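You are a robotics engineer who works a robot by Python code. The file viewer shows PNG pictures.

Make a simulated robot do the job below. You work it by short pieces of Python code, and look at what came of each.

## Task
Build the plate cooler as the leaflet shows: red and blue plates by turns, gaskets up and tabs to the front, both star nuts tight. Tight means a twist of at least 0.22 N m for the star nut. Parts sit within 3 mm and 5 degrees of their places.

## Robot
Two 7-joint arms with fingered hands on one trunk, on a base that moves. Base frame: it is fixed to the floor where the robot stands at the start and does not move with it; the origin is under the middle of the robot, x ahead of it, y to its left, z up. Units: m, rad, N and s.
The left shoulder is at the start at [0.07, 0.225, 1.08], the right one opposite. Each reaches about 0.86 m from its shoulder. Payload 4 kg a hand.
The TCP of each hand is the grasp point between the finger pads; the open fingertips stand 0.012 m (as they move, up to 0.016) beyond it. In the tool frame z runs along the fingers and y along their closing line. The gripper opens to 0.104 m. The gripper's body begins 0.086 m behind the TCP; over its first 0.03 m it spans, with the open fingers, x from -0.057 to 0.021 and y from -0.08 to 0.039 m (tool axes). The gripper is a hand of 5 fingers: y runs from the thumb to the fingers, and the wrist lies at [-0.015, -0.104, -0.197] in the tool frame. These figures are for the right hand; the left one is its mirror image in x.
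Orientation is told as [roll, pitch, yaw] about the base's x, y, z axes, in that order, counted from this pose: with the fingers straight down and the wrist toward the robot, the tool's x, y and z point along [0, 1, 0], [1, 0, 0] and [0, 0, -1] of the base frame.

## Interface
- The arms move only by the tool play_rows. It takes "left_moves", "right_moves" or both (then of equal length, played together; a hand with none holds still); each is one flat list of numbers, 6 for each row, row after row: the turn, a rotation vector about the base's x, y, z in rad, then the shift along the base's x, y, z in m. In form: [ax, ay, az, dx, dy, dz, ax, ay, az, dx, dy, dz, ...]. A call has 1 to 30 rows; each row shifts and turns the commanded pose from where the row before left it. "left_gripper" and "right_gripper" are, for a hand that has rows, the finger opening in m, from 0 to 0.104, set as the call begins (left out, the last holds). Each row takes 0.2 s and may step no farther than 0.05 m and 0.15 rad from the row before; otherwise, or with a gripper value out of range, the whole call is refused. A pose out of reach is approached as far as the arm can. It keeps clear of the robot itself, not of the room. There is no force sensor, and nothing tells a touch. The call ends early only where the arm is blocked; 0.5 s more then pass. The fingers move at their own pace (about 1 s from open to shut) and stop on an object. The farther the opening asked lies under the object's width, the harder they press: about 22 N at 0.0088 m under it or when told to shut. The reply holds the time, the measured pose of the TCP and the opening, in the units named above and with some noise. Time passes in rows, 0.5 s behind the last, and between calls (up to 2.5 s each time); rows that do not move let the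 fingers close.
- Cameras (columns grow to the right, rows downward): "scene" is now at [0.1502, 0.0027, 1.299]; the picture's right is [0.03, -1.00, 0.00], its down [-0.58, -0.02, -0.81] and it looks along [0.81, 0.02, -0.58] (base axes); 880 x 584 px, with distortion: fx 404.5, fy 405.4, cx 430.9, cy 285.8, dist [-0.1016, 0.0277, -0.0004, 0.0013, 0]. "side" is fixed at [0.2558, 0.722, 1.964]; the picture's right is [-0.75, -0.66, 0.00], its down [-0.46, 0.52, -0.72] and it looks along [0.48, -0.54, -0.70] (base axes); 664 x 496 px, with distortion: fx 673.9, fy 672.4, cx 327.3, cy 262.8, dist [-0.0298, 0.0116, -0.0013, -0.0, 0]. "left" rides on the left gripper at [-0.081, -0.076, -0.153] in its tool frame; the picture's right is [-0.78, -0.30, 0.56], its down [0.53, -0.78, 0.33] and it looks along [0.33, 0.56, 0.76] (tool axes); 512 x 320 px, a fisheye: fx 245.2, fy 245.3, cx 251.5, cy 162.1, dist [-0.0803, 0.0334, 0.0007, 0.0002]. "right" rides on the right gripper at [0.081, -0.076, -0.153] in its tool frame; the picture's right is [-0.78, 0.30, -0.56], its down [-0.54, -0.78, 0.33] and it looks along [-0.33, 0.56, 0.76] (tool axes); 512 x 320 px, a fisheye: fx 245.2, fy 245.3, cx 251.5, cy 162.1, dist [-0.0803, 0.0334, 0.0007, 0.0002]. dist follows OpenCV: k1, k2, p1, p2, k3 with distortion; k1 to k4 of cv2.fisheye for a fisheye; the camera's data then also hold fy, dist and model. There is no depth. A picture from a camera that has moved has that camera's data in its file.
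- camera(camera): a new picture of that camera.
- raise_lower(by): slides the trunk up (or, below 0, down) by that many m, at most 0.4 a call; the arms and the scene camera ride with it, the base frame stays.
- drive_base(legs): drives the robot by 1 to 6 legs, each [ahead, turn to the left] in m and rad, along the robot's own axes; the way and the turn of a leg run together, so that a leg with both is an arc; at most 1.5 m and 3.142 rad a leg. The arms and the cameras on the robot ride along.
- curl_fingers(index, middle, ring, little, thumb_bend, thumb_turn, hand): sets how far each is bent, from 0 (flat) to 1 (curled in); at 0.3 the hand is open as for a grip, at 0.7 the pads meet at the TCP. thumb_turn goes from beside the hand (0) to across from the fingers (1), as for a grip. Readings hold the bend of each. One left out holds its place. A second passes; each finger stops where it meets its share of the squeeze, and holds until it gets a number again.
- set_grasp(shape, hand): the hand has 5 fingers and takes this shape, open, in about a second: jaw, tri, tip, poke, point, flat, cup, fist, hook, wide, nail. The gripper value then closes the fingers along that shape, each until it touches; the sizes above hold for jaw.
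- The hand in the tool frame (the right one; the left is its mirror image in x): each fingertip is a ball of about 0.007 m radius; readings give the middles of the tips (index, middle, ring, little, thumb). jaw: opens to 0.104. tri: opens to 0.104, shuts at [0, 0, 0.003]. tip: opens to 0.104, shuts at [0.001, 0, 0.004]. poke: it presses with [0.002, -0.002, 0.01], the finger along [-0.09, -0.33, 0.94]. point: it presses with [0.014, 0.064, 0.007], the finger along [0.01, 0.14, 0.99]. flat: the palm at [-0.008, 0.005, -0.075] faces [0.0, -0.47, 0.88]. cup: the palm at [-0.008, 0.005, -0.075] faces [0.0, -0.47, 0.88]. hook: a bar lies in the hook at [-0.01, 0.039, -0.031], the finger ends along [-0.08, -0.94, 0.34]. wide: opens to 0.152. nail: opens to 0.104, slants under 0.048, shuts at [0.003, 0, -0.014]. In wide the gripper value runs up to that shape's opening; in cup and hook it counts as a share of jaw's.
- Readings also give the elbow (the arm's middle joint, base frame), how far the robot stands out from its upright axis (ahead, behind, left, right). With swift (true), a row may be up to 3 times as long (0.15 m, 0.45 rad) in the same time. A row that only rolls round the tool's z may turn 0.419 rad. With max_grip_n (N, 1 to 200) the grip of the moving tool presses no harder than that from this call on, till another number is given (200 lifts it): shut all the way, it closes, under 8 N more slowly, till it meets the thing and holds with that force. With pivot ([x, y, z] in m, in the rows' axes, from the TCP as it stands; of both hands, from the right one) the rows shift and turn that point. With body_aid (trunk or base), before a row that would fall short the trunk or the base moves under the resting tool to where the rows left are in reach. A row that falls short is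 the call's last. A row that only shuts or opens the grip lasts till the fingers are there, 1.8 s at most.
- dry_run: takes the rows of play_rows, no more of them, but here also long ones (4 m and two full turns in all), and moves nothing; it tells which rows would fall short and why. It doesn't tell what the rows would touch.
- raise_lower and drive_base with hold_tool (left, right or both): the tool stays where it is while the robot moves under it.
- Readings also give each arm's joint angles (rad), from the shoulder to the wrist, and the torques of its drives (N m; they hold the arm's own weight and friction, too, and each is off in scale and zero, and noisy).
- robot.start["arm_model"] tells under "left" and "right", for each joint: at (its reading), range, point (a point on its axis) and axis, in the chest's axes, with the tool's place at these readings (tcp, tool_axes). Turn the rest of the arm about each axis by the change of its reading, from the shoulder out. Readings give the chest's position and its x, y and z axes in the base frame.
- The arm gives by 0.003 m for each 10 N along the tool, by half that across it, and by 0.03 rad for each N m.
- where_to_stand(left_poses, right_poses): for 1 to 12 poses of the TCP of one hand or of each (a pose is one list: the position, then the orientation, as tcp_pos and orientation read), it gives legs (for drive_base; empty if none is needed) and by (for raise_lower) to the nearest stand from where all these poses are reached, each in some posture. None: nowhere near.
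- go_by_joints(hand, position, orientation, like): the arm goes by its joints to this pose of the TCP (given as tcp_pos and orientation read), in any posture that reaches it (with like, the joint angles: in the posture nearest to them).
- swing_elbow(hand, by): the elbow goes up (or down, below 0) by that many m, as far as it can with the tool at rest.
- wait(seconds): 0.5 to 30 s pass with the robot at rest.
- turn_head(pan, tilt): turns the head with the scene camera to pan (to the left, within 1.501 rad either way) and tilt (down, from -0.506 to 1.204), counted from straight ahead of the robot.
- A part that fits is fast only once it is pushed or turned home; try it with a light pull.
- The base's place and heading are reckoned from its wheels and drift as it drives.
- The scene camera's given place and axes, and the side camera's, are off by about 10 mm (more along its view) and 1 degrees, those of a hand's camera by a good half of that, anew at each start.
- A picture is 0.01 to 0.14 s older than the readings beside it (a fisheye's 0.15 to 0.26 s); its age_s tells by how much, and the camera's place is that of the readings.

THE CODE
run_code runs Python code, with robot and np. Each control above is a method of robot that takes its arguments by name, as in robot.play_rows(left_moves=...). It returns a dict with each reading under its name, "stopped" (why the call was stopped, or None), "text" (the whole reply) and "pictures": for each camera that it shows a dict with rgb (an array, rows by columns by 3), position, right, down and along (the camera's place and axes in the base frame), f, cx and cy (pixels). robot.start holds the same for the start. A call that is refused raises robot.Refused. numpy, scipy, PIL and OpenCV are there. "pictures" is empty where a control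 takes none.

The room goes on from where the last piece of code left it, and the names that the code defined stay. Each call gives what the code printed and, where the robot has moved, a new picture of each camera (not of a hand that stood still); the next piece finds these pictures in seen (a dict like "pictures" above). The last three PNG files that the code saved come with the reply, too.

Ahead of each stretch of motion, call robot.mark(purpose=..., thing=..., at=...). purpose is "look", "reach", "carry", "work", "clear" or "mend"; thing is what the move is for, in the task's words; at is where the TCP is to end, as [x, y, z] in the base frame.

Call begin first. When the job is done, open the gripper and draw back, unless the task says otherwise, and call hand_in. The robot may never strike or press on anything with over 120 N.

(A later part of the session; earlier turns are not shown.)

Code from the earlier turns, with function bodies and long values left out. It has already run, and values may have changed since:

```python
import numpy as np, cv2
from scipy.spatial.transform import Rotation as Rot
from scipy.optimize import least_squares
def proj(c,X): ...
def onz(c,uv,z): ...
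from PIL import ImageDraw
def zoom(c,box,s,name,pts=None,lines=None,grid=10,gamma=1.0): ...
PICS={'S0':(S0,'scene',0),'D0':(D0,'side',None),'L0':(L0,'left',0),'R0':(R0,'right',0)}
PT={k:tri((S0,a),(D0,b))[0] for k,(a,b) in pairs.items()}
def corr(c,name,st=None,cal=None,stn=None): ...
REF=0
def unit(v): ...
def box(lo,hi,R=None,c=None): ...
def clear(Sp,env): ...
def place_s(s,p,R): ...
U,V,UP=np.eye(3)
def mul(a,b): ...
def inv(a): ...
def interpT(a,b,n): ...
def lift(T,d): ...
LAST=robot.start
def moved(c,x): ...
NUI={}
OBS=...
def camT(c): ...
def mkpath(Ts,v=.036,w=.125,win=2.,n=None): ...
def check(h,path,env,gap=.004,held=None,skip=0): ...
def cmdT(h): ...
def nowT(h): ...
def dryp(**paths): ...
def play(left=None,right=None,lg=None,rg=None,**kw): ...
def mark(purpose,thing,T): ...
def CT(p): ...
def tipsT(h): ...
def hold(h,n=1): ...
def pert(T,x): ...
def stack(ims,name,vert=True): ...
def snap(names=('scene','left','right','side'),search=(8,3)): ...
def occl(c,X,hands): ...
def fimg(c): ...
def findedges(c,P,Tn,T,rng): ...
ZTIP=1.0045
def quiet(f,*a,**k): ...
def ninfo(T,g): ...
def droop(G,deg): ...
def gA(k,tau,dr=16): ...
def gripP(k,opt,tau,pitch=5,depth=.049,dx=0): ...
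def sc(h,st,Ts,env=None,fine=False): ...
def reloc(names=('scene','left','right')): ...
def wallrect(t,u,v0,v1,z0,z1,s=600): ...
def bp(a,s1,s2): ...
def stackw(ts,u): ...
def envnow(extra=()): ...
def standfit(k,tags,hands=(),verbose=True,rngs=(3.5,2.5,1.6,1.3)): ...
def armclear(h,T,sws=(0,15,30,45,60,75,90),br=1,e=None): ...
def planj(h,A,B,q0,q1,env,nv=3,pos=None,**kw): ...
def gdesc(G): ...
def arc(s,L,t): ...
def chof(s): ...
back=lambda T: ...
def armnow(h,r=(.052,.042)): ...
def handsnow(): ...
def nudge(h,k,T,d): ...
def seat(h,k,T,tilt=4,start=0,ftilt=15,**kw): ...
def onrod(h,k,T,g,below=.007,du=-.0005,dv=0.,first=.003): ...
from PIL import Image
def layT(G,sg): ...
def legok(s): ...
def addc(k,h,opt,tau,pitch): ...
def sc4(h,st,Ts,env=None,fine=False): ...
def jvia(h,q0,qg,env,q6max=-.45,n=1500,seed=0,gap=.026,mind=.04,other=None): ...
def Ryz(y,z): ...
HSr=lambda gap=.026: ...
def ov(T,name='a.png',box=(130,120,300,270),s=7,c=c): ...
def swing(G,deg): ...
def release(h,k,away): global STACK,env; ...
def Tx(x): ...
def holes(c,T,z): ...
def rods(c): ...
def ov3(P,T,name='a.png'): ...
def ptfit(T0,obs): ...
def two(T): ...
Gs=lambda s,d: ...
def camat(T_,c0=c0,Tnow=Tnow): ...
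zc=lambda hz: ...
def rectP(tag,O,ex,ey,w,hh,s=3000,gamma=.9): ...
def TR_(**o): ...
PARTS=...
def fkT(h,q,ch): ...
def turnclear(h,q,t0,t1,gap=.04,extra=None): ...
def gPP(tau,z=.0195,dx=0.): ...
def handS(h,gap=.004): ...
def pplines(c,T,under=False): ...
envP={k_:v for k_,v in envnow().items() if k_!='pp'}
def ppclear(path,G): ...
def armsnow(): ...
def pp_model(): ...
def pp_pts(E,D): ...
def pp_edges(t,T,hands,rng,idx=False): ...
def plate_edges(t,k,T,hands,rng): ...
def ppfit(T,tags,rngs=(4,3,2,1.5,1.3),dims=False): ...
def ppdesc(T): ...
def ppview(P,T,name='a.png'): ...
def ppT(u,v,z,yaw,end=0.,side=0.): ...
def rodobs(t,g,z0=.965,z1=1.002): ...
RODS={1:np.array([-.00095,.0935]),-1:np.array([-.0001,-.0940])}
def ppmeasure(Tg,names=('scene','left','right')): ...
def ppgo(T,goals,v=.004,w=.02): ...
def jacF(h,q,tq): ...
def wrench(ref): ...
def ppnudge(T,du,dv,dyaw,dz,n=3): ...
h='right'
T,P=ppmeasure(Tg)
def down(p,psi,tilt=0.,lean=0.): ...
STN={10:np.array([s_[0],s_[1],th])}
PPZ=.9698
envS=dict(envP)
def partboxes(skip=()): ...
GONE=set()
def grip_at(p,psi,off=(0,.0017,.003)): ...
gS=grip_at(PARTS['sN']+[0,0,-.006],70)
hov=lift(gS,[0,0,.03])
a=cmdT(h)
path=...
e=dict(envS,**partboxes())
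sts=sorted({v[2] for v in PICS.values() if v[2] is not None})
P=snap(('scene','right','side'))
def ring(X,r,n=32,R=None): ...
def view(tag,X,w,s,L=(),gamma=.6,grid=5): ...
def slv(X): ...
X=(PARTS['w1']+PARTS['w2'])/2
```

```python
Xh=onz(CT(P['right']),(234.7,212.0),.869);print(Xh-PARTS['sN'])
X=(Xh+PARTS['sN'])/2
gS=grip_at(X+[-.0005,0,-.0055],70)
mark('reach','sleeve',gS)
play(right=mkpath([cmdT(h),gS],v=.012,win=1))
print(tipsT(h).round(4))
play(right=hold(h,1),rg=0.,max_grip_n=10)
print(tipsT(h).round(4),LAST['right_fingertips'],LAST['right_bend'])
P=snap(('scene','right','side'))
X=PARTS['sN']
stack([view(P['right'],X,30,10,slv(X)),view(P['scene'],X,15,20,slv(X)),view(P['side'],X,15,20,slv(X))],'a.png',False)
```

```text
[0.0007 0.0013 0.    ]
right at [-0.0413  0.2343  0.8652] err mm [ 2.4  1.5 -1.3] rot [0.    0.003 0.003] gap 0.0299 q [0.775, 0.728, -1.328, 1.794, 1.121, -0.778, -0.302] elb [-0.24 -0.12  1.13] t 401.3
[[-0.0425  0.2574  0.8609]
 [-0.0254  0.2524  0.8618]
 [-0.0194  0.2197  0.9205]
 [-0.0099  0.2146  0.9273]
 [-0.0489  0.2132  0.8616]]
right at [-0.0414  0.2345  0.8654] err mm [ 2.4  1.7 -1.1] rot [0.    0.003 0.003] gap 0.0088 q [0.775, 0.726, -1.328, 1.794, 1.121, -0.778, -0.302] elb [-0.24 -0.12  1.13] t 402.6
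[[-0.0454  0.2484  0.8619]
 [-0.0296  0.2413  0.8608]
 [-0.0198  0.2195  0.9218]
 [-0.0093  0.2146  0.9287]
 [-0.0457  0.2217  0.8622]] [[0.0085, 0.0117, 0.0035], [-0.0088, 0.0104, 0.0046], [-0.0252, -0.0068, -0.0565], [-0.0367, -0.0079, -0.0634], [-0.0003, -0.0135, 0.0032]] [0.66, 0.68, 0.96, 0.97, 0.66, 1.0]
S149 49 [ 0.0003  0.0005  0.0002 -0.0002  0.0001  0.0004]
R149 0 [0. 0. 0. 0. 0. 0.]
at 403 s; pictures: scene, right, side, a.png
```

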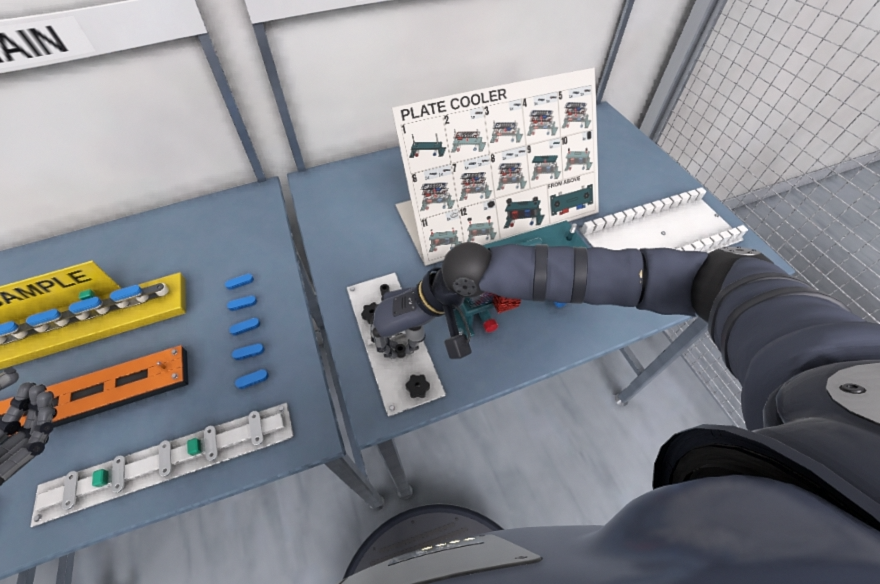

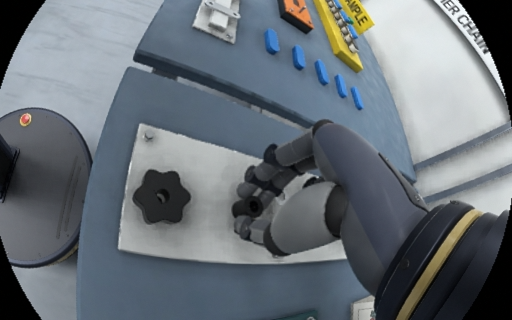

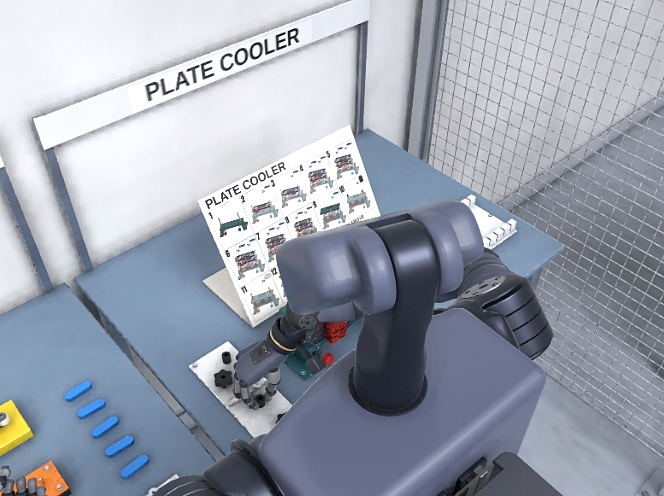

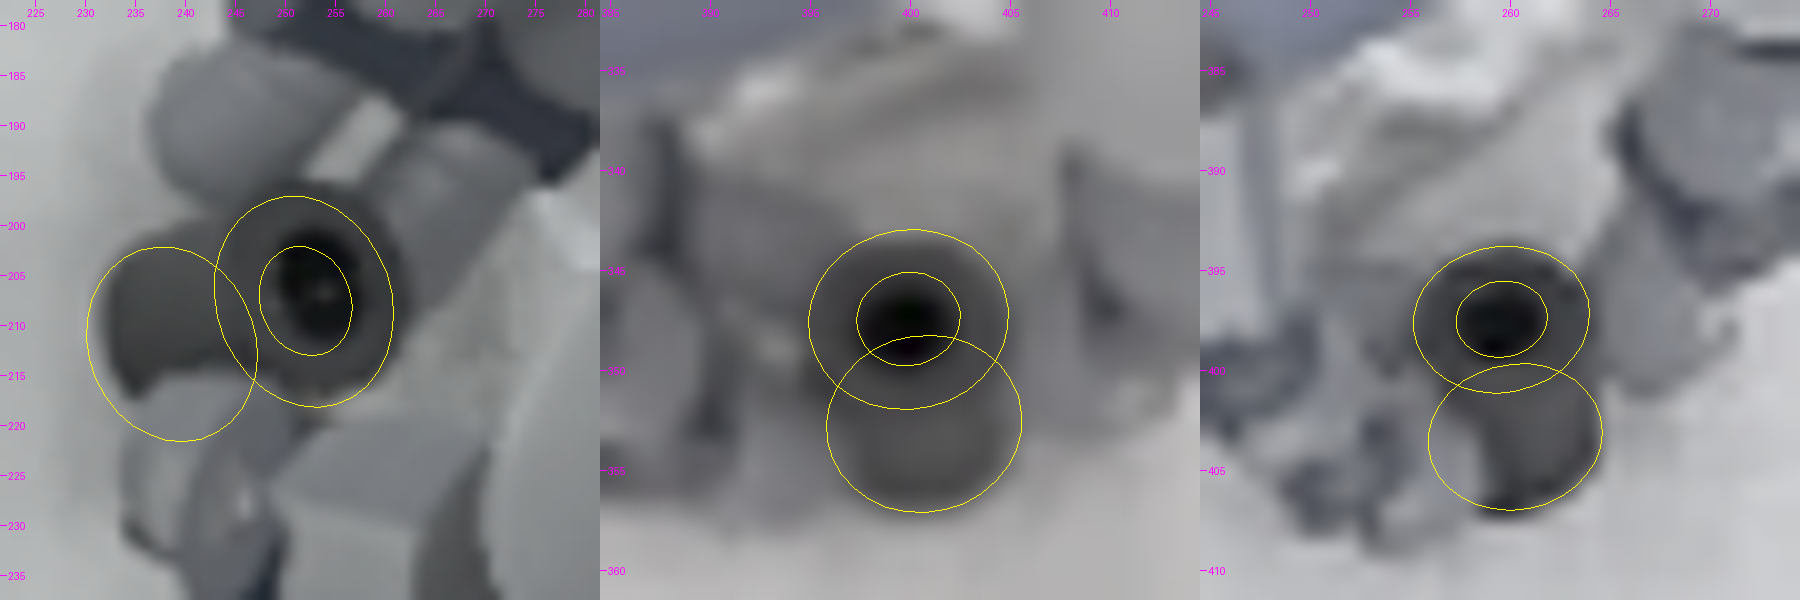

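```python
Xh=onz(CT(P['right']),(253.3,205.7),.869);print(Xh)
Tn=nowT(h);SL=mul(inv(Tn),(Xh-[0,0,.02],np.eye(3)));print(SL[0])
def handfor(X,psi,loc): R=down(X,psi)[1];return np.array(X,float)-R@loc,R
def heldclear(path,loc,r,H,e):
    w=(9,None)
    for a_,b_ in zip(path[:-1],path[1:]):
        for Tq in interpT(a_,b_,4):
            S_=np.array([[*(Tq[0]+Tq[1]@(loc+[0,0,-z])),r] for z in np.linspace(r*.6,max(H-r*.6,r*.6),3)]);c=clear(S_,e)
            if c[0]<w[0]: w=(round(float(c[0]),4),c[1])
    return w
a=cmdT(h);hv=handfor([*RODS[1],ZTIP+.006],62,SL[0])
path=mkpath([a,lift(a,[0,0,.03]),(np.array([-.035,.19,1.0]),interpT(a,hv,2)[1][1]),lift(hv,[-.006,.025,.02]),lift(hv,[0,0,.008]),hv],v=[.015,.036,.03,.015,.008],win=2)
e=dict(envS,**partboxes(['sN']))
print(len(path),check(h,path,e,.012),heldclear(path[3:],SL[0],.008,.02,e),dryp(right=path))
mark('carry','sleeve',handfor([*RODS[1],PPZ],62,SL[0]))
play(right=path);GONE.add('sN')
P=snap(('scene','right'))
Tn=nowT(h);Xb=Tn[0]+Tn[1]@SL[0];print(Xb)
def rodl(s): return [ring([*RODS[s],ZTIP],.004),ring([*RODS[s],PPZ],.0045)]
stack([view(P['right'],Xb,32,12,slv(Xb+[0,0,.02])+rodl(1)),view(P['scene'],Xb,18,21,slv(Xb+[0,0,.02])+rodl(1))],'a.png',False)
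```

```text
[-0.0419  0.2354  0.869 ]
[0.0008 0.0007 0.0164]
15 ((np.float64(0.0084), 'tray', 1), (9, None, 0)) (0.0023, 'rodL') every row is in reach
right at [-0.0004  0.0921  1.0266] err mm [ 0.2 -0.4 -0.3] rot [-0.002  0.003  0.003] gap 0.0081 q [0.967, 1.086, -1.089, 1.911, 1.552, -1.005, -0.436] elb [-0.28 -0.2   1.22] t 405.7
S150 27 [ 0.0005  0.0002  0.0003 -0.0002 -0.      0.0001]
R150 4 [ 0.0004  0.0029  0.0007 -0.0007  0.0004 -0.0006]
[-0.0008  0.0931  1.0102]
at 406 s; pictures: scene, right, side, a.png
```

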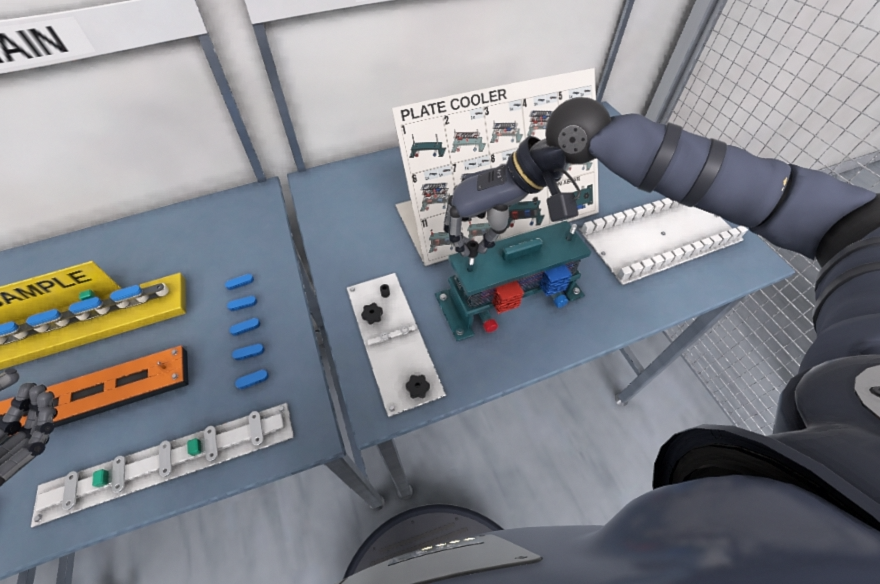

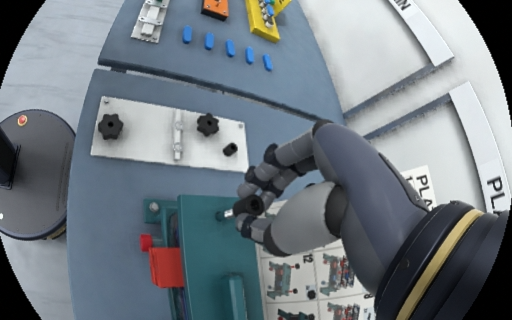

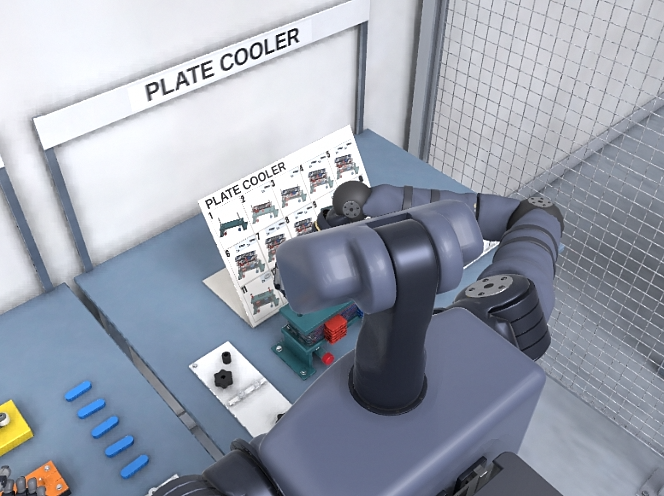

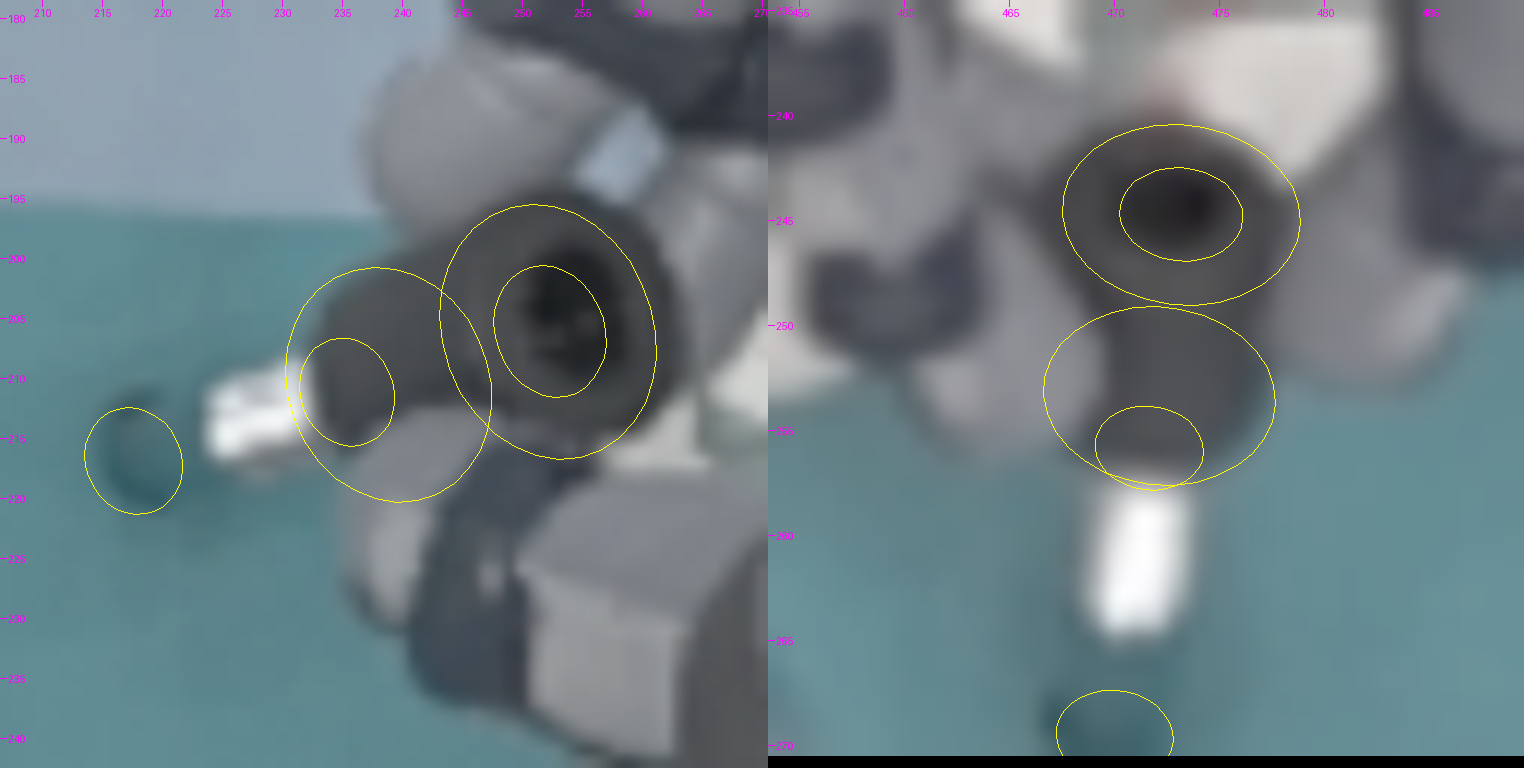

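```python
print(T,RODS)
TPP=(T[0].copy(),T[1].copy())
```

```text
(array([-0.0001,  0.0002,  0.9595]), array([[-0.0034, -1.    , -0.0035],
       [ 1.    , -0.0034, -0.0002],
       [ 0.0002, -0.0035,  1.    ]])) {1: array([-0.0009,  0.0935]), -1: array([-0.0001, -0.094 ])}
at 406 s; pictures: none, as the robot has not moved
```

```python
DIM={'s':dict(Ro=.008,Ri=.0044,H=.02),'w':dict(Ro=.008,Ri=.0043,H=.0016)}
def tipsS():
    # hand spheres with the measured tips
    S_=handS(h,max(LAST[h+'_finger_gap'],0)+.003).copy();tp=np.array(LAST[h+'_fingertips'])
    for f_,i in((0,0),(1,5),(4,20)):
        d=tp[f_]-S_[i,:3];S_[i,:3]+=d;S_[i+1,:3]+=.8*d;S_[i+2,:3]+=.5*d
    ex=[(S_[i]+S_[i+1])/2 for i in(0,1,2,5,6,7,20,21,22)]
    return place_s(np.r_[S_,ex],*nowT(h))
HANDS={}
def cyl_pts(E,D):
    # E rows: kind, angle, frac
    k,a,f=E.T;r=np.where(k==1,D['Ri'],D['Ro']);z=f*D['H'];P_=np.c_[r*np.cos(a),r*np.sin(a),z]
    Tn=np.where((k==3)[:,None],[0,0,1.],np.c_[-np.sin(a),np.cos(a),0*a]);return P_,Tn
def cyl_edges(t,Tq,D,rng,hands,thr=5):
    c=CT(t);c['_f']=fimg(PICS[t][0]);cp=Tq[1].T@(c['position']-Tq[0]);az=np.arctan2(cp[1],cp[0]);n=40 if t[0] in'RL' else 20
    A_=np.linspace(-np.pi,np.pi,n,endpoint=False)+np.pi/n;E=[(1,az+a,1) for a in A_]+[(0,az+a,1) for a in A_ if abs(a)>1.5]+[(2,az+a,0) for a in A_ if abs(a)<1.5]
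    if D['H']>.005: E+=[(3,az+s*np.arccos(D['Ro']/np.hypot(*cp[:2])),f) for s in(1,-1) for f in np.linspace(.1,.9,n//4)]
    E=np.array(E,float);P_,Tn=cyl_pts(E,D);X=P_@Tq[1].T+Tq[0]
    if hands is not None:
        ok=~occl(c,X+unit(c['position']-X)*.004,hands);E,P_,Tn=E[ok],P_[ok],Tn[ok]
    q,nn,st=findedges(c,P_,Tn,Tq,rng);ok=st>thr
    return E[ok],q[ok],nn[ok],np.clip(st[ok]/25,0,1)
def cylfit(kind,Tq,tags,rngs=(2.5,1.8,1.3,1.2),sp=(.003,.003,.003),sr=.05,dims=False,verbose=True):
    D=dict(DIM[kind]);T0=Tq;x=np.zeros(9)
    for rng in rngs:
        Dm={k_:D[k_]+x[6+i] for i,k_ in enumerate(D)};Ds=[(CT(t),cyl_edges(t,pert(T0,x[:6]),Dm,rng,HANDS.get(t))) for t in tags]
        def rs(x):
            p,R=pert(T0,x[:6]);Dm={k_:D[k_]+x[6+i] for i,k_ in enumerate(D)};return [((proj(c,cyl_pts(e[0],Dm)[0]@R.T+p)-e[1])*e[2]).sum(1) for c,e in Ds]
        s=least_squares(lambda x:np.r_[np.concatenate([r*d[1][3] for r,d in zip(rs(x),Ds)])/.3,x[:3]/[sr,sr,1e-4],x[3:6]/np.array(sp),x[6:]/(.001 if dims else 1e-6)],x,loss='cauchy',f_scale=1.5,x_scale=.001);x=s.x
    Tq=pert(T0,x[:6])
    if verbose: print('fit',(Tq[0]*1e3).round(2),'tilt',np.degrees(Tq[1][:2,2]).round(1),[(t,len(r),np.median(abs(r)).round(2)) for t,r in zip(tags,rs(x))],{k_:round((D[k_]+x[6+i])*1e3,2) for i,k_ in enumerate(D)} if dims else '')
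    return Tq
def cyll(kind,Tq):
    D=DIM[kind];tp=Tq[0]+Tq[1][:,2]*D['H'];return [ring(tp,D['Ro'],R=Tq[1]),ring(tp,D['Ri'],R=Tq[1]),ring(Tq[0],D['Ro'],R=Tq[1])]
for t in('R148','S148','D148'):
    Tq=cylfit('s',(PARTS['sN']-[0,0,.02],np.eye(3)),[t],sp=(.003,.003,1e-5),sr=1e-4,dims=True)
```

```text
fit [-41.92 234.95 849.  ] tilt [ 0. -0.] [('R148', 100, np.float64(0.11))] {'Ro': np.float64(8.49), 'Ri': np.float64(4.17), 'H': np.float64(19.54)}
fit [-43.66 233.54 849.  ] tilt [-0. -0.] [('S148', 50, np.float64(0.09))] {'Ro': np.float64(8.28), 'Ri': np.float64(3.47), 'H': np.float64(19.7)}
fit [-42.93 233.34 849.  ] tilt [-0.  0.] [('D148', 50, np.float64(0.1))] {'Ro': np.float64(8.59), 'Ri': np.float64(3.72), 'H': np.float64(19.66)}
at 406 s; pictures: none, as the robot has not moved
```

```python
DIM['s']=dict(Ro=.00842,Ri=.00415,H=.0197)
def camfix(t,hands,rngs=(3,2,1.4,1.3)):
    cc,name,s=PICS[t];base=corr(cc,name,s);ob=[o for o in OBS if o[0]==t];X=np.array([PT[o[1]] for o in ob]);uv=np.array([o[2] for o in ob]);NUI.setdefault(t,np.zeros(6))
    for rng in rngs:
        e=pp_edges(t,TPP,hands,rng)
        def f(y,sp=False):
            cw=moved(base,y);c=camT(cw);a=(proj(cw,X)-uv).ravel() if len(X) else np.zeros(0);b=((proj(c,e[0]@TPP[1].T+TPP[0])-e[1])*e[2]).sum(1)*e[3] if e else np.zeros(0)
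            return (len(a),len(b),np.median(abs(b)).round(2) if len(b) else 0) if sp else np.r_[y[:3]/.004,y[3:]/.002,a/.25,b/.4]
        NUI[t]=least_squares(f,NUI[t],loss='cauchy',f_scale=1.5,x_scale=.002).x
    return t,f(NUI[t],True),NUI[t].round(4)
def look(names=('scene','right')):
    P=quiet(snap,names);hs=[tipsS(),armnow(h)]
    for t in P.values():
        HANDS[t]=[hs[0]]
        if t[0]!='D': print(camfix(t,hs))
    return P
for t in P.values(): HANDS[t]=[tipsS()];print(camfix(t,[tipsS(),armnow(h)]))
def rodprof(tag,s,z0,z1,name=None):
    c=CT(tag);X0=np.array([*RODS[s],0]);d=unit(np.r_[RODS[s]-c['position'][:2],0]);sd=np.cross(d,UP)
    os_=np.arange(-.012,.01201,.00005);zs=np.arange(z1,z0,-.00005);O_,Z=np.meshgrid(os_,zs);q=proj(c,X0+O_.ravel()[:,None]*sd+Z.ravel()[:,None]*UP).astype(np.float32)
    a=cv2.remap(c['rgb'],q[:,0].reshape(Z.shape),q[:,1].reshape(Z.shape),cv2.INTER_CUBIC);im=Image.fromarray((255*(a/255.)**.55).astype(np.uint8));dr=ImageDraw.Draw(im)
    for o,col in((-.004,(255,255,0)),(.004,(255,255,0)),(-.0085,(0,255,0)),(.0085,(0,255,0))):
        x=(o+.012)/.00005
        for y in range(0,im.height,24): dr.line([(x,y),(x,y+8)],fill=col)
    for z in np.arange(np.ceil(z0/.005)*.005,z1,.005): y=(z1-z)/.00005;dr.line([(0,y),(8,y)],fill=(255,0,255));dr.text((10,y-5),'%d'%round(z*1e3),fill=(255,0,255))
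    dr.text((50,2),tag+' right=(%.2f,%.2f)'%tuple(sd[:2]),fill=(255,0,255));return im
Tq=cylfit('s',(Xb,np.eye(3)),list(P.values()),sp=(.003,.003,.0007))
for t in P.values(): cylfit('s',Tq,[t],sp=(.003,.003,.0001),sr=.01)
stack([view(P['right'],Xb,32,12,cyll('s',Tq)+rodl(1)),view(P['scene'],Xb,18,21,cyll('s',Tq)+rodl(1))],'a.png',False)
stack([rodprof(t,1,.975,1.025) for t in(P['right'],P['scene'],'R146','S146')],'b.png',False)
```

```text
('S150', (54, 155, np.float64(0.11)), array([ 0.0008,  0.0001,  0.0009, -0.0007, -0.0004,  0.0004]))
('R150', (8, 87, np.float64(0.18)), array([-0.0011,  0.0006, -0.0008, -0.0021,  0.0011, -0.0006]))
fit [  -0.65   93.58 1011.55] tilt [1.4 2.1] [('S150', 43, np.float64(0.19)), ('R150', 85, np.float64(0.28))] 
fit [  -1.13   93.82 1011.55] tilt [1.5 1.9] [('S150', 43, np.float64(0.12))] 
fit [  -0.59   93.61 1011.62] tilt [1.4 2. ] [('R150', 84, np.float64(0.29))]
at 406 s; pictures: a.png, b.png
```

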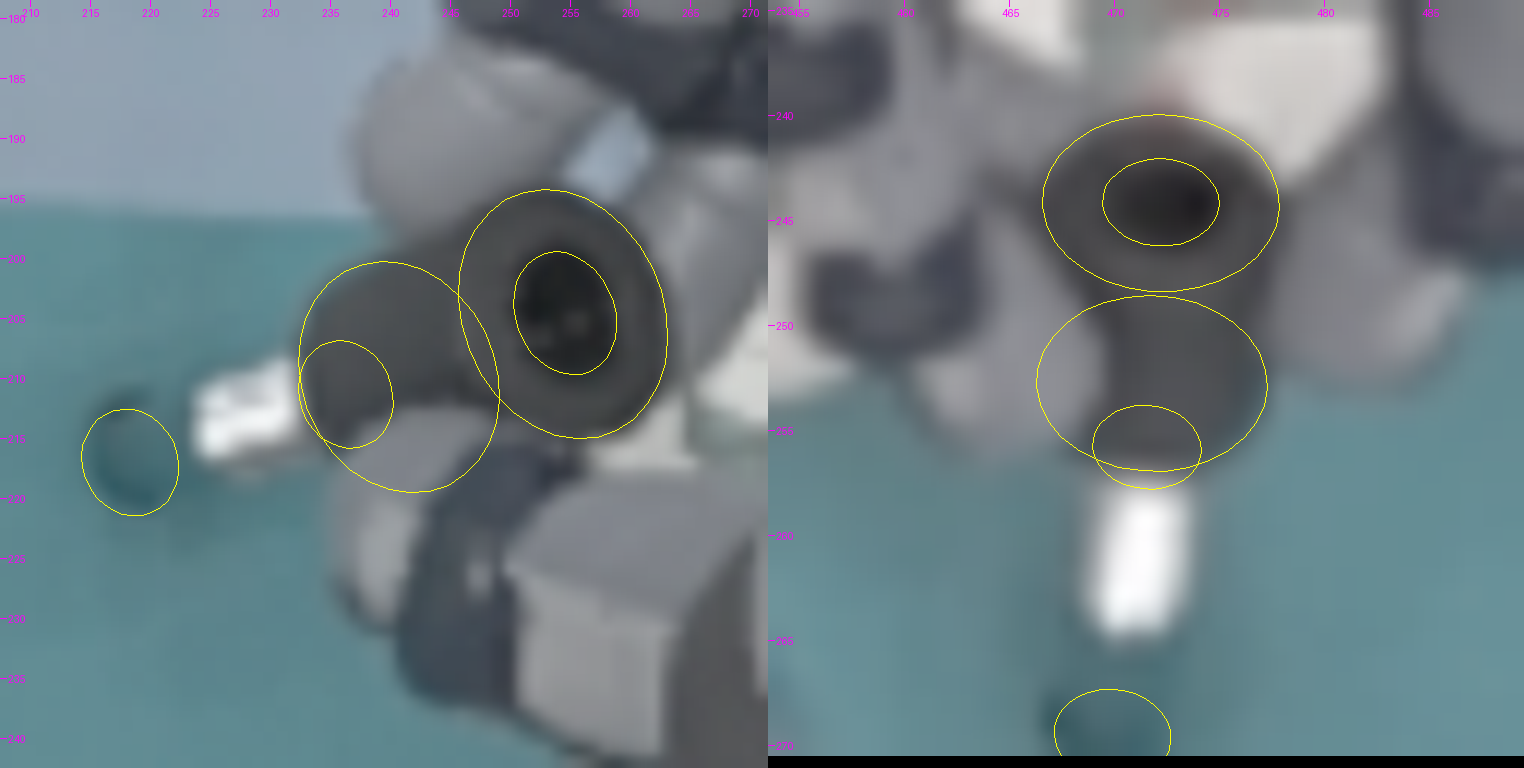

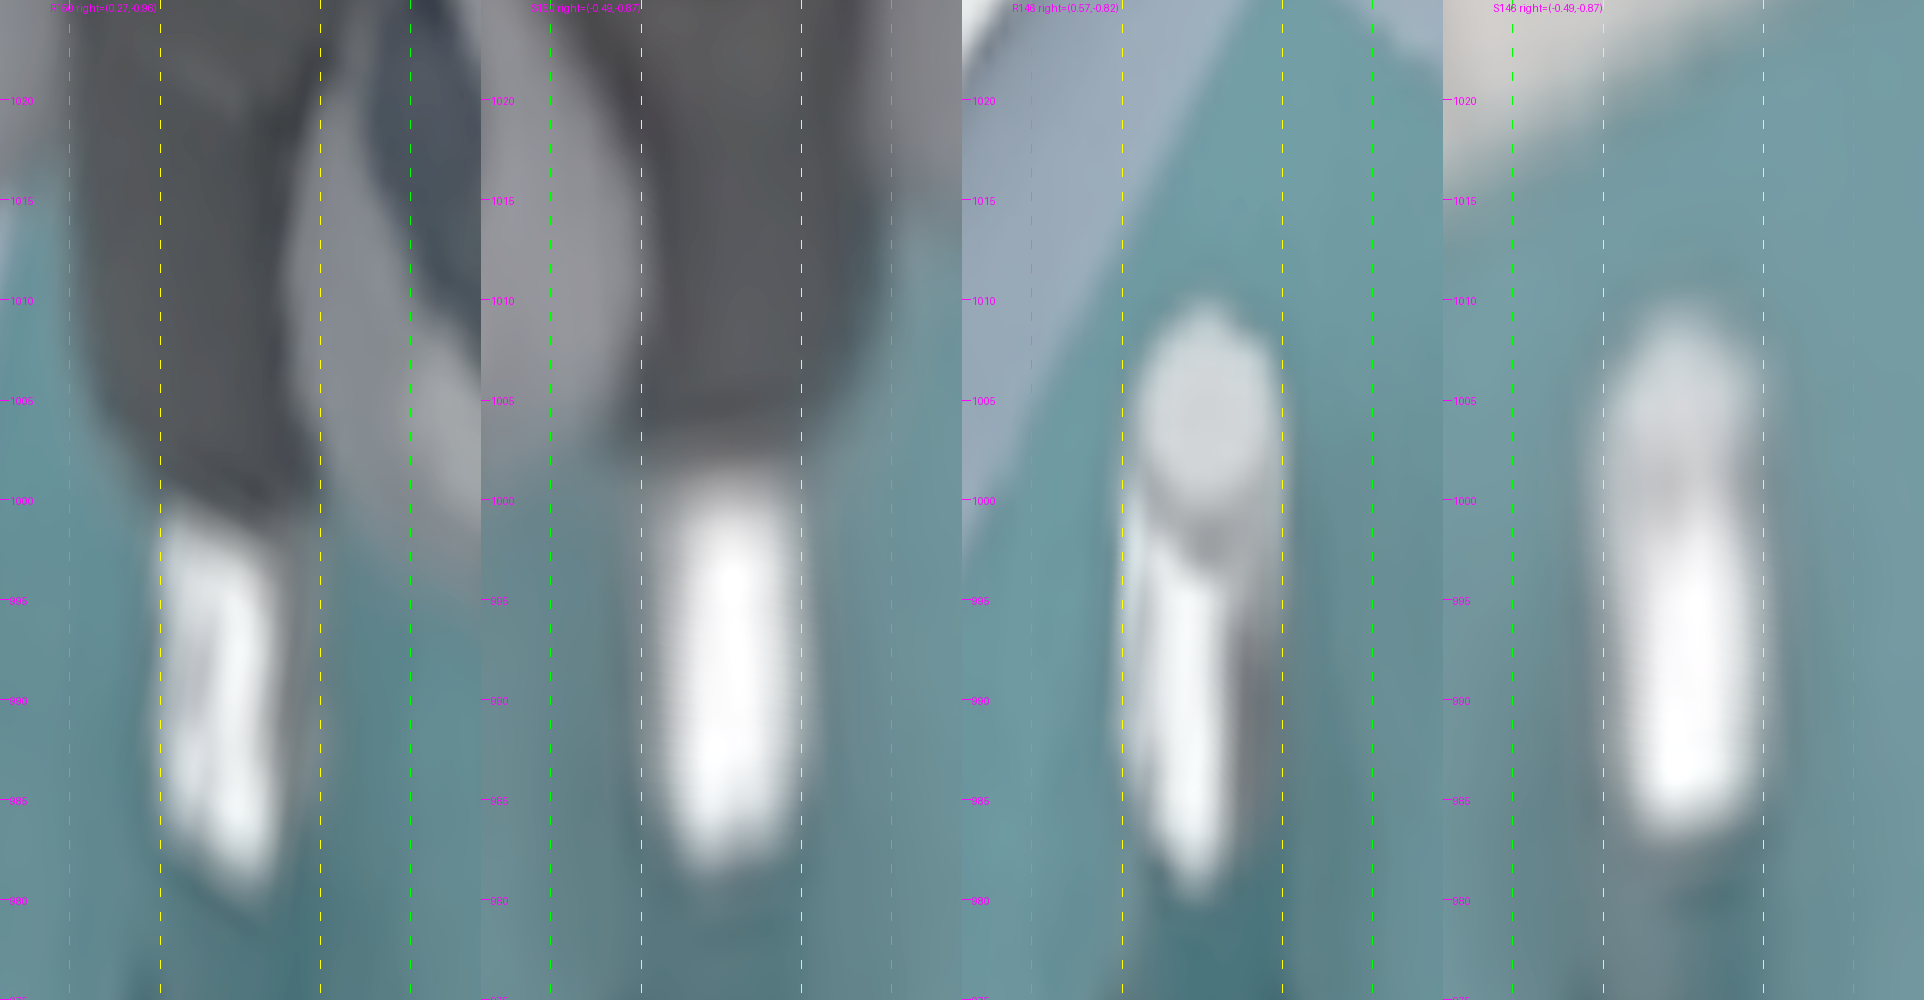

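```python
def upright(Tq):
    z=Tq[1][:,2];ax=np.cross(z,UP);return Rot.from_rotvec(ax/max(np.linalg.norm(ax),1e-9)*np.arcsin(min(np.linalg.norm(ax),1))).as_matrix()@Tq[1]
def pgo(Tq,goals,v=.004,w=.02,**kw):
    a=cmdT(h);G_=mul(inv(Tq),a);p=mkpath([a]+[mul(x,G_) for x in goals],v=v,w=w,win=1.);d=dryp(right=p);assert d.startswith('every'),d
    n0=nowT(h);play(right=p,**kw);return mul(nowT(h),mul(inv(n0),Tq))
def onrod(s,z,Tq,d=(0,0)): return np.array([RODS[s][0]+d[0],RODS[s][1]+d[1],z]),upright(Tq)
def pmeas(kind,Tg,s,sr=.04,sz=.0007,names=('scene','right')):
    P=look(names);Tq=cylfit(kind,Tg,list(P.values()),sp=(.002,.002,sz),sr=sr)
    for t in P.values(): cylfit(kind,Tq,[t],sp=(.003,.003,.0001),sr=.01)
    print('off the rod mm',((Tq[0][:2]-RODS[s])*1e3).round(2),'over tip %.1f'%((Tq[0][2]-ZTIP)*1e3))
    X=Tq[0]+[0,0,DIM[kind]['H']/3]
    stack([view(P['right'],X,32,12,cyll(kind,Tq)+rodl(s)),view(P['scene'],X,18,21,cyll(kind,Tq)+rodl(s))],'a.png',False);return Tq,P
TREF=list(LAST['right_joint torques'])
Tg=pgo(Tq,[onrod(1,1.0062,Tq)],v=.003,w=.025);print(Tg[0])
Tq,P=pmeas('s',Tg,1)
```

```text
right at [0.0009 0.0926 1.0195] err mm [ 2.1  0.7 -2. ] rot [-0.003  0.004  0.002] gap 0.0081 q [0.929, 1.107, -1.079, 1.915, 1.576, -0.942, -0.48] elb [-0.29 -0.2   1.22] t 406.8
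[0.001  0.0946 1.0045]
('S151', (62, 134, np.float64(0.11)), array([ 0.0006, -0.0005,  0.0007, -0.0011, -0.0004,  0.0001]))
('R151', (8, 85, np.float64(0.19)), array([-0.0016,  0.0021,  0.0007, -0.0019, -0.0002, -0.0021]))
fit [  -0.56   94.08 1004.52] tilt [-0.7 -0. ] [('S151', 45, np.float64(0.19)), ('R151', 86, np.float64(0.22))] 
fit [  -0.42   94.2  1004.52] tilt [-0.8 -0.1] [('S151', 44, np.float64(0.18))] 
fit [  -0.66   94.01 1004.56] tilt [-0.7  0.1] [('R151', 85, np.float64(0.21))] 
off the rod mm [0.39 0.58] over tip 0.0
at 407 s; pictures: scene, right, side, a.png
```

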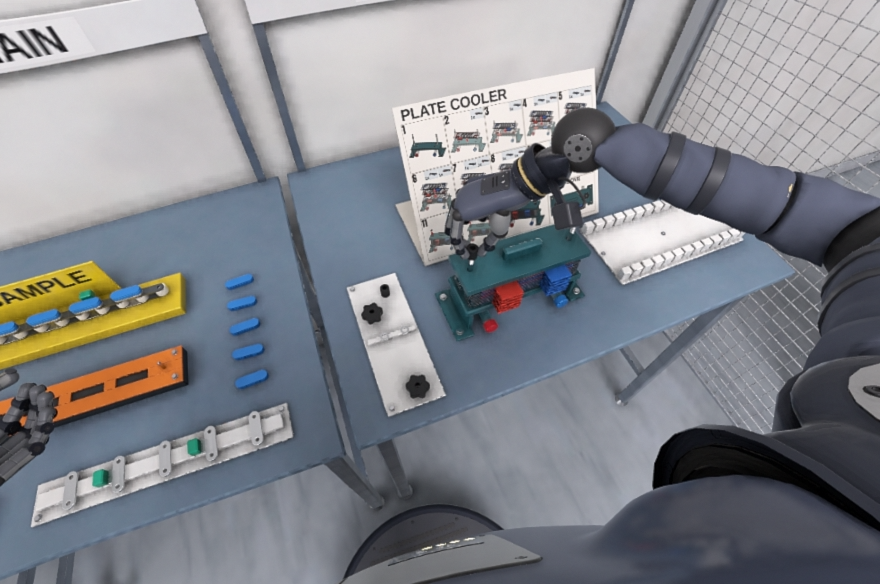

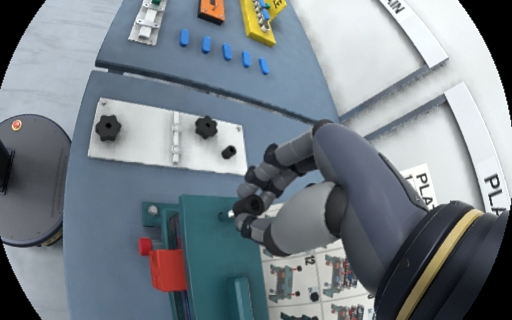

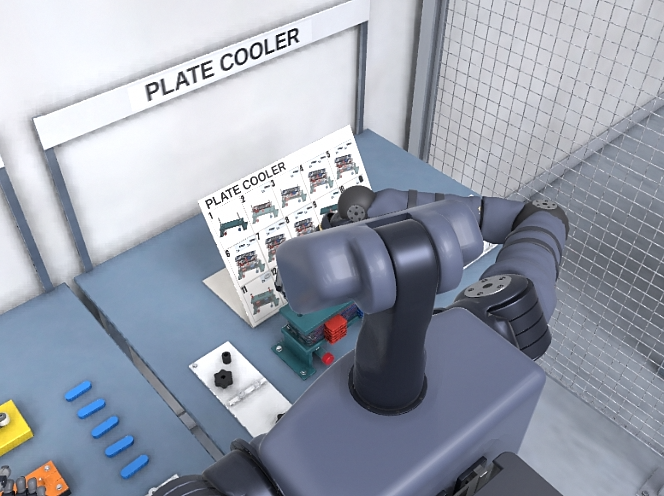

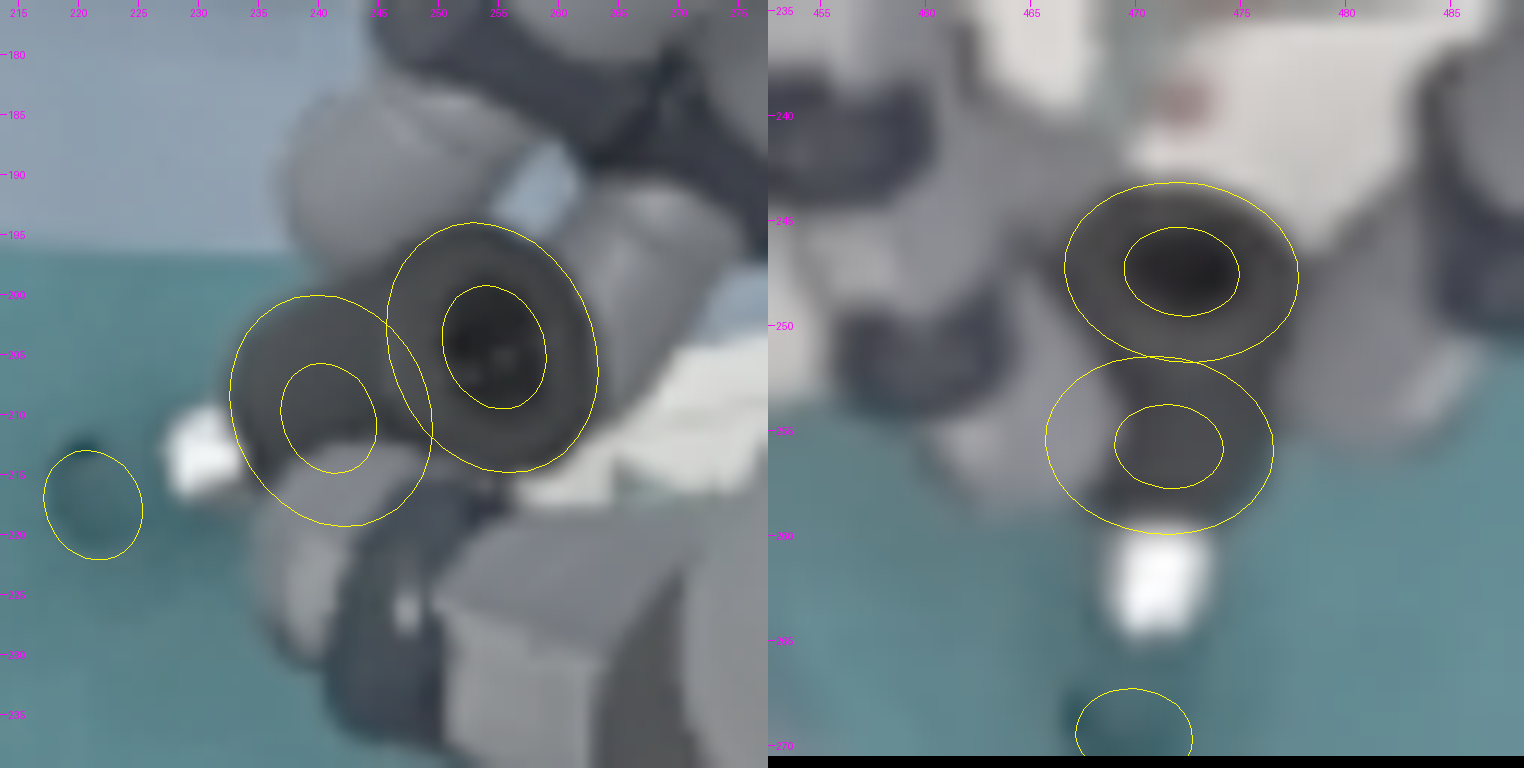

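```python
TREF=list(LAST['right_joint torques'])
Tg=pgo(Tq,[onrod(1,1.0040,Tq),onrod(1,.9935,Tq)],v=[.0008,.004],w=.025);print(Tg[0],wrench(TREF))
Tq,P=pmeas('s',Tg,1)
```

```text
right at [0.0007 0.0914 1.0097] err mm [ 2.2  0.2 -0.8] rot [ 0.002 -0.002 -0.001] gap 0.0081 q [0.911, 1.098, -1.084, 1.895, 1.576, -0.93, -0.496] elb [-0.29 -0.2   1.22] t 407.9
[-0.0008  0.093   0.9947] [ 0.68  1.87  0.2  -0.29 -0.04 -0.05]
('S152', (66, 134, np.float64(0.1)), array([ 0.0008, -0.0003,  0.0008, -0.0011, -0.0003,  0.0004]))
('R152', (6, 80, np.float64(0.18)), array([-0.0011,  0.0006,  0.0002, -0.0001,  0.    ,  0.002 ]))
fit [ -0.37  93.16 995.93] tilt [0.3 2.1] [('S152', 40, np.float64(0.41)), ('R152', 87, np.float64(0.28))] 
fit [ -1.37  93.57 995.93] tilt [0.1 1.8] [('S152', 40, np.float64(0.18))] 
fit [ -0.26  93.13 995.96] tilt [0.4 2.2] [('R152', 85, np.float64(0.28))] 
off the rod mm [ 0.58 -0.34] over tip -8.6
at 408 s; pictures: scene, right, side, a.png
```

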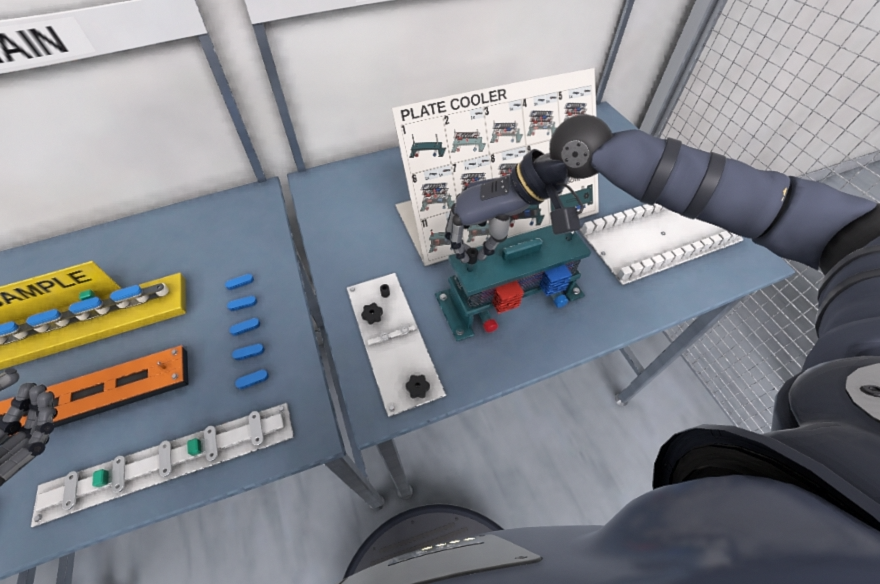

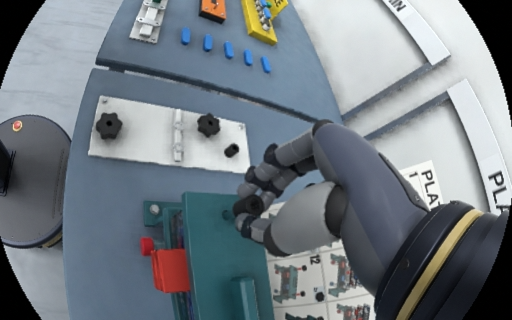

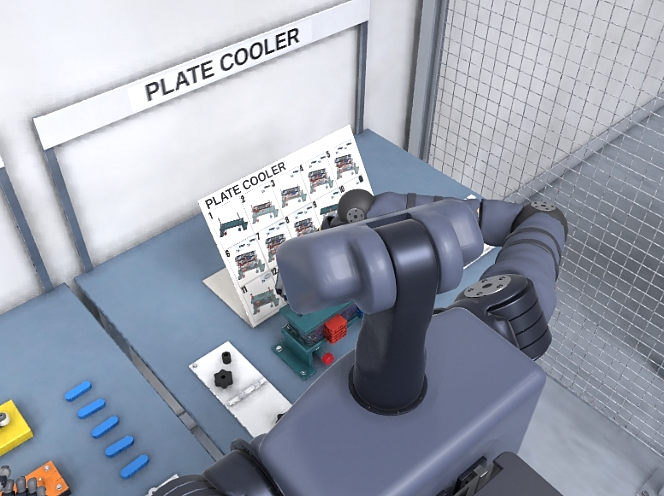

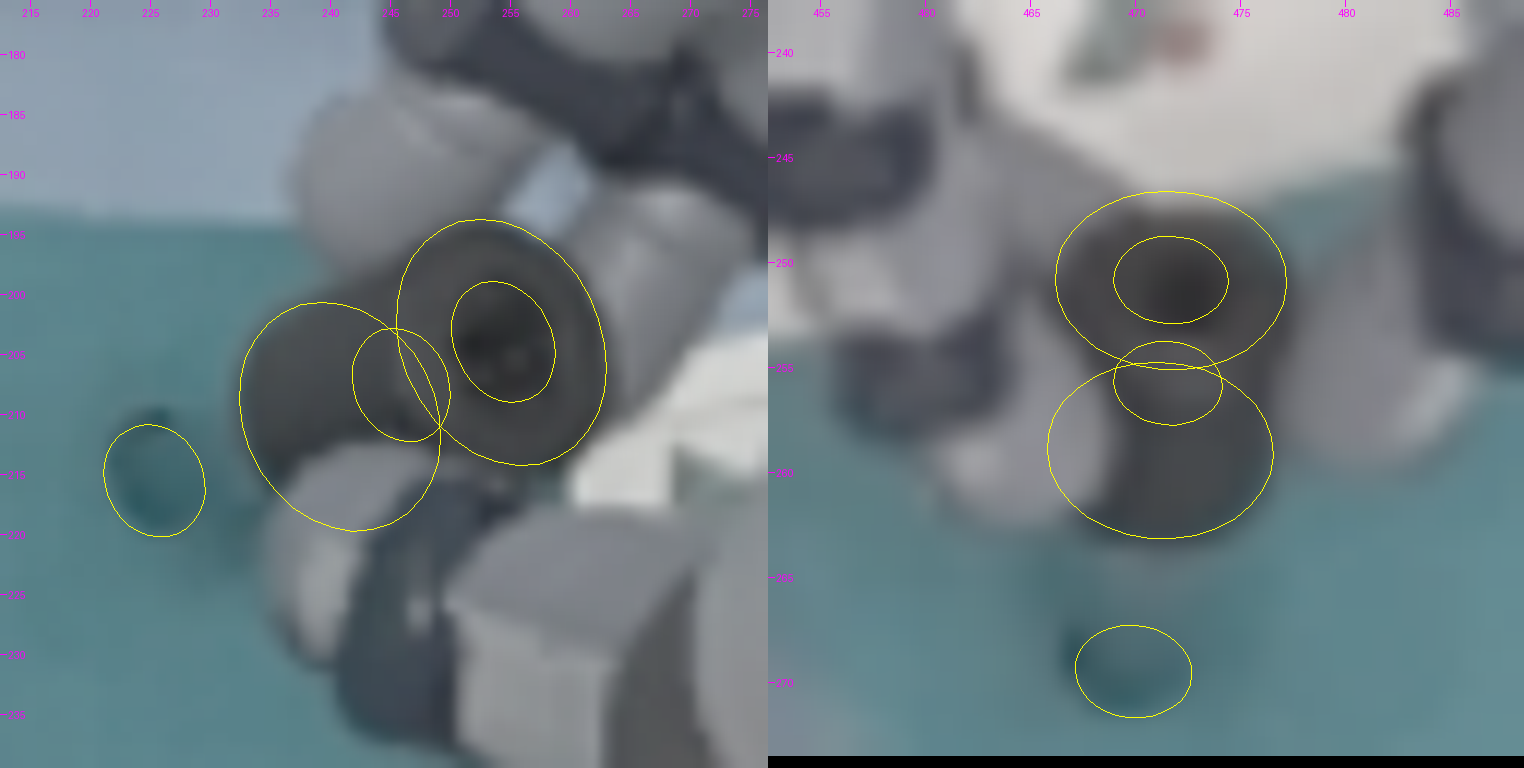

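```python
Tq=(np.array([-.0009,.0933,.9950]),Rot.from_rotvec([-.015,0,0]).as_matrix())
Tg=pgo(Tq,[onrod(1,.9850,Tq)],v=.0035,w=.025);print(Tg[0],wrench(TREF),LAST['right_fingertips'])
Tq,P=pmeas('s',Tg,1,sz=.002)
```

```text
right at [0.0003 0.0917 0.9983] err mm [ 1.8  0.5 -2.2] rot [-0.003  0.004 -0.001] gap 0.0081 q [0.888, 1.091, -1.087, 1.878, 1.583, -0.909, -0.518] elb [-0.29 -0.2   1.21] t 409.0
[-0.0014  0.0937  0.9836] [-1.19  2.39  0.14 -0.66 -0.22 -0.44] [[0.0094, 0.0111, 0.004], [-0.0091, 0.009, 0.0047], [-0.0249, -0.004, -0.0659], [-0.0362, -0.0062, -0.0708], [-0.0003, -0.0135, 0.0032]]
('S153', (70, 132, np.float64(0.1)), array([ 0.0014,  0.0003,  0.0011, -0.0008, -0.0008,  0.0007]))
('R153', (8, 75, np.float64(0.21)), array([ 0.0006,  0.0006,  0.0001, -0.0014, -0.0005,  0.0005]))
fit [ -0.48  93.83 984.05] tilt [-1.1 -0.4] [('S153', 44, np.float64(0.17)), ('R153', 79, np.float64(0.3))] 
fit [ -0.73  93.9  984.05] tilt [-1.2 -0.5] [('S153', 44, np.float64(0.09))] 
fit [ -0.31  93.93 984.05] tilt [-1.  -0.6] [('R153', 85, np.float64(0.4))] 
off the rod mm [0.47 0.33] over tip -20.4
at 409 s; pictures: scene, right, side, a.png
```

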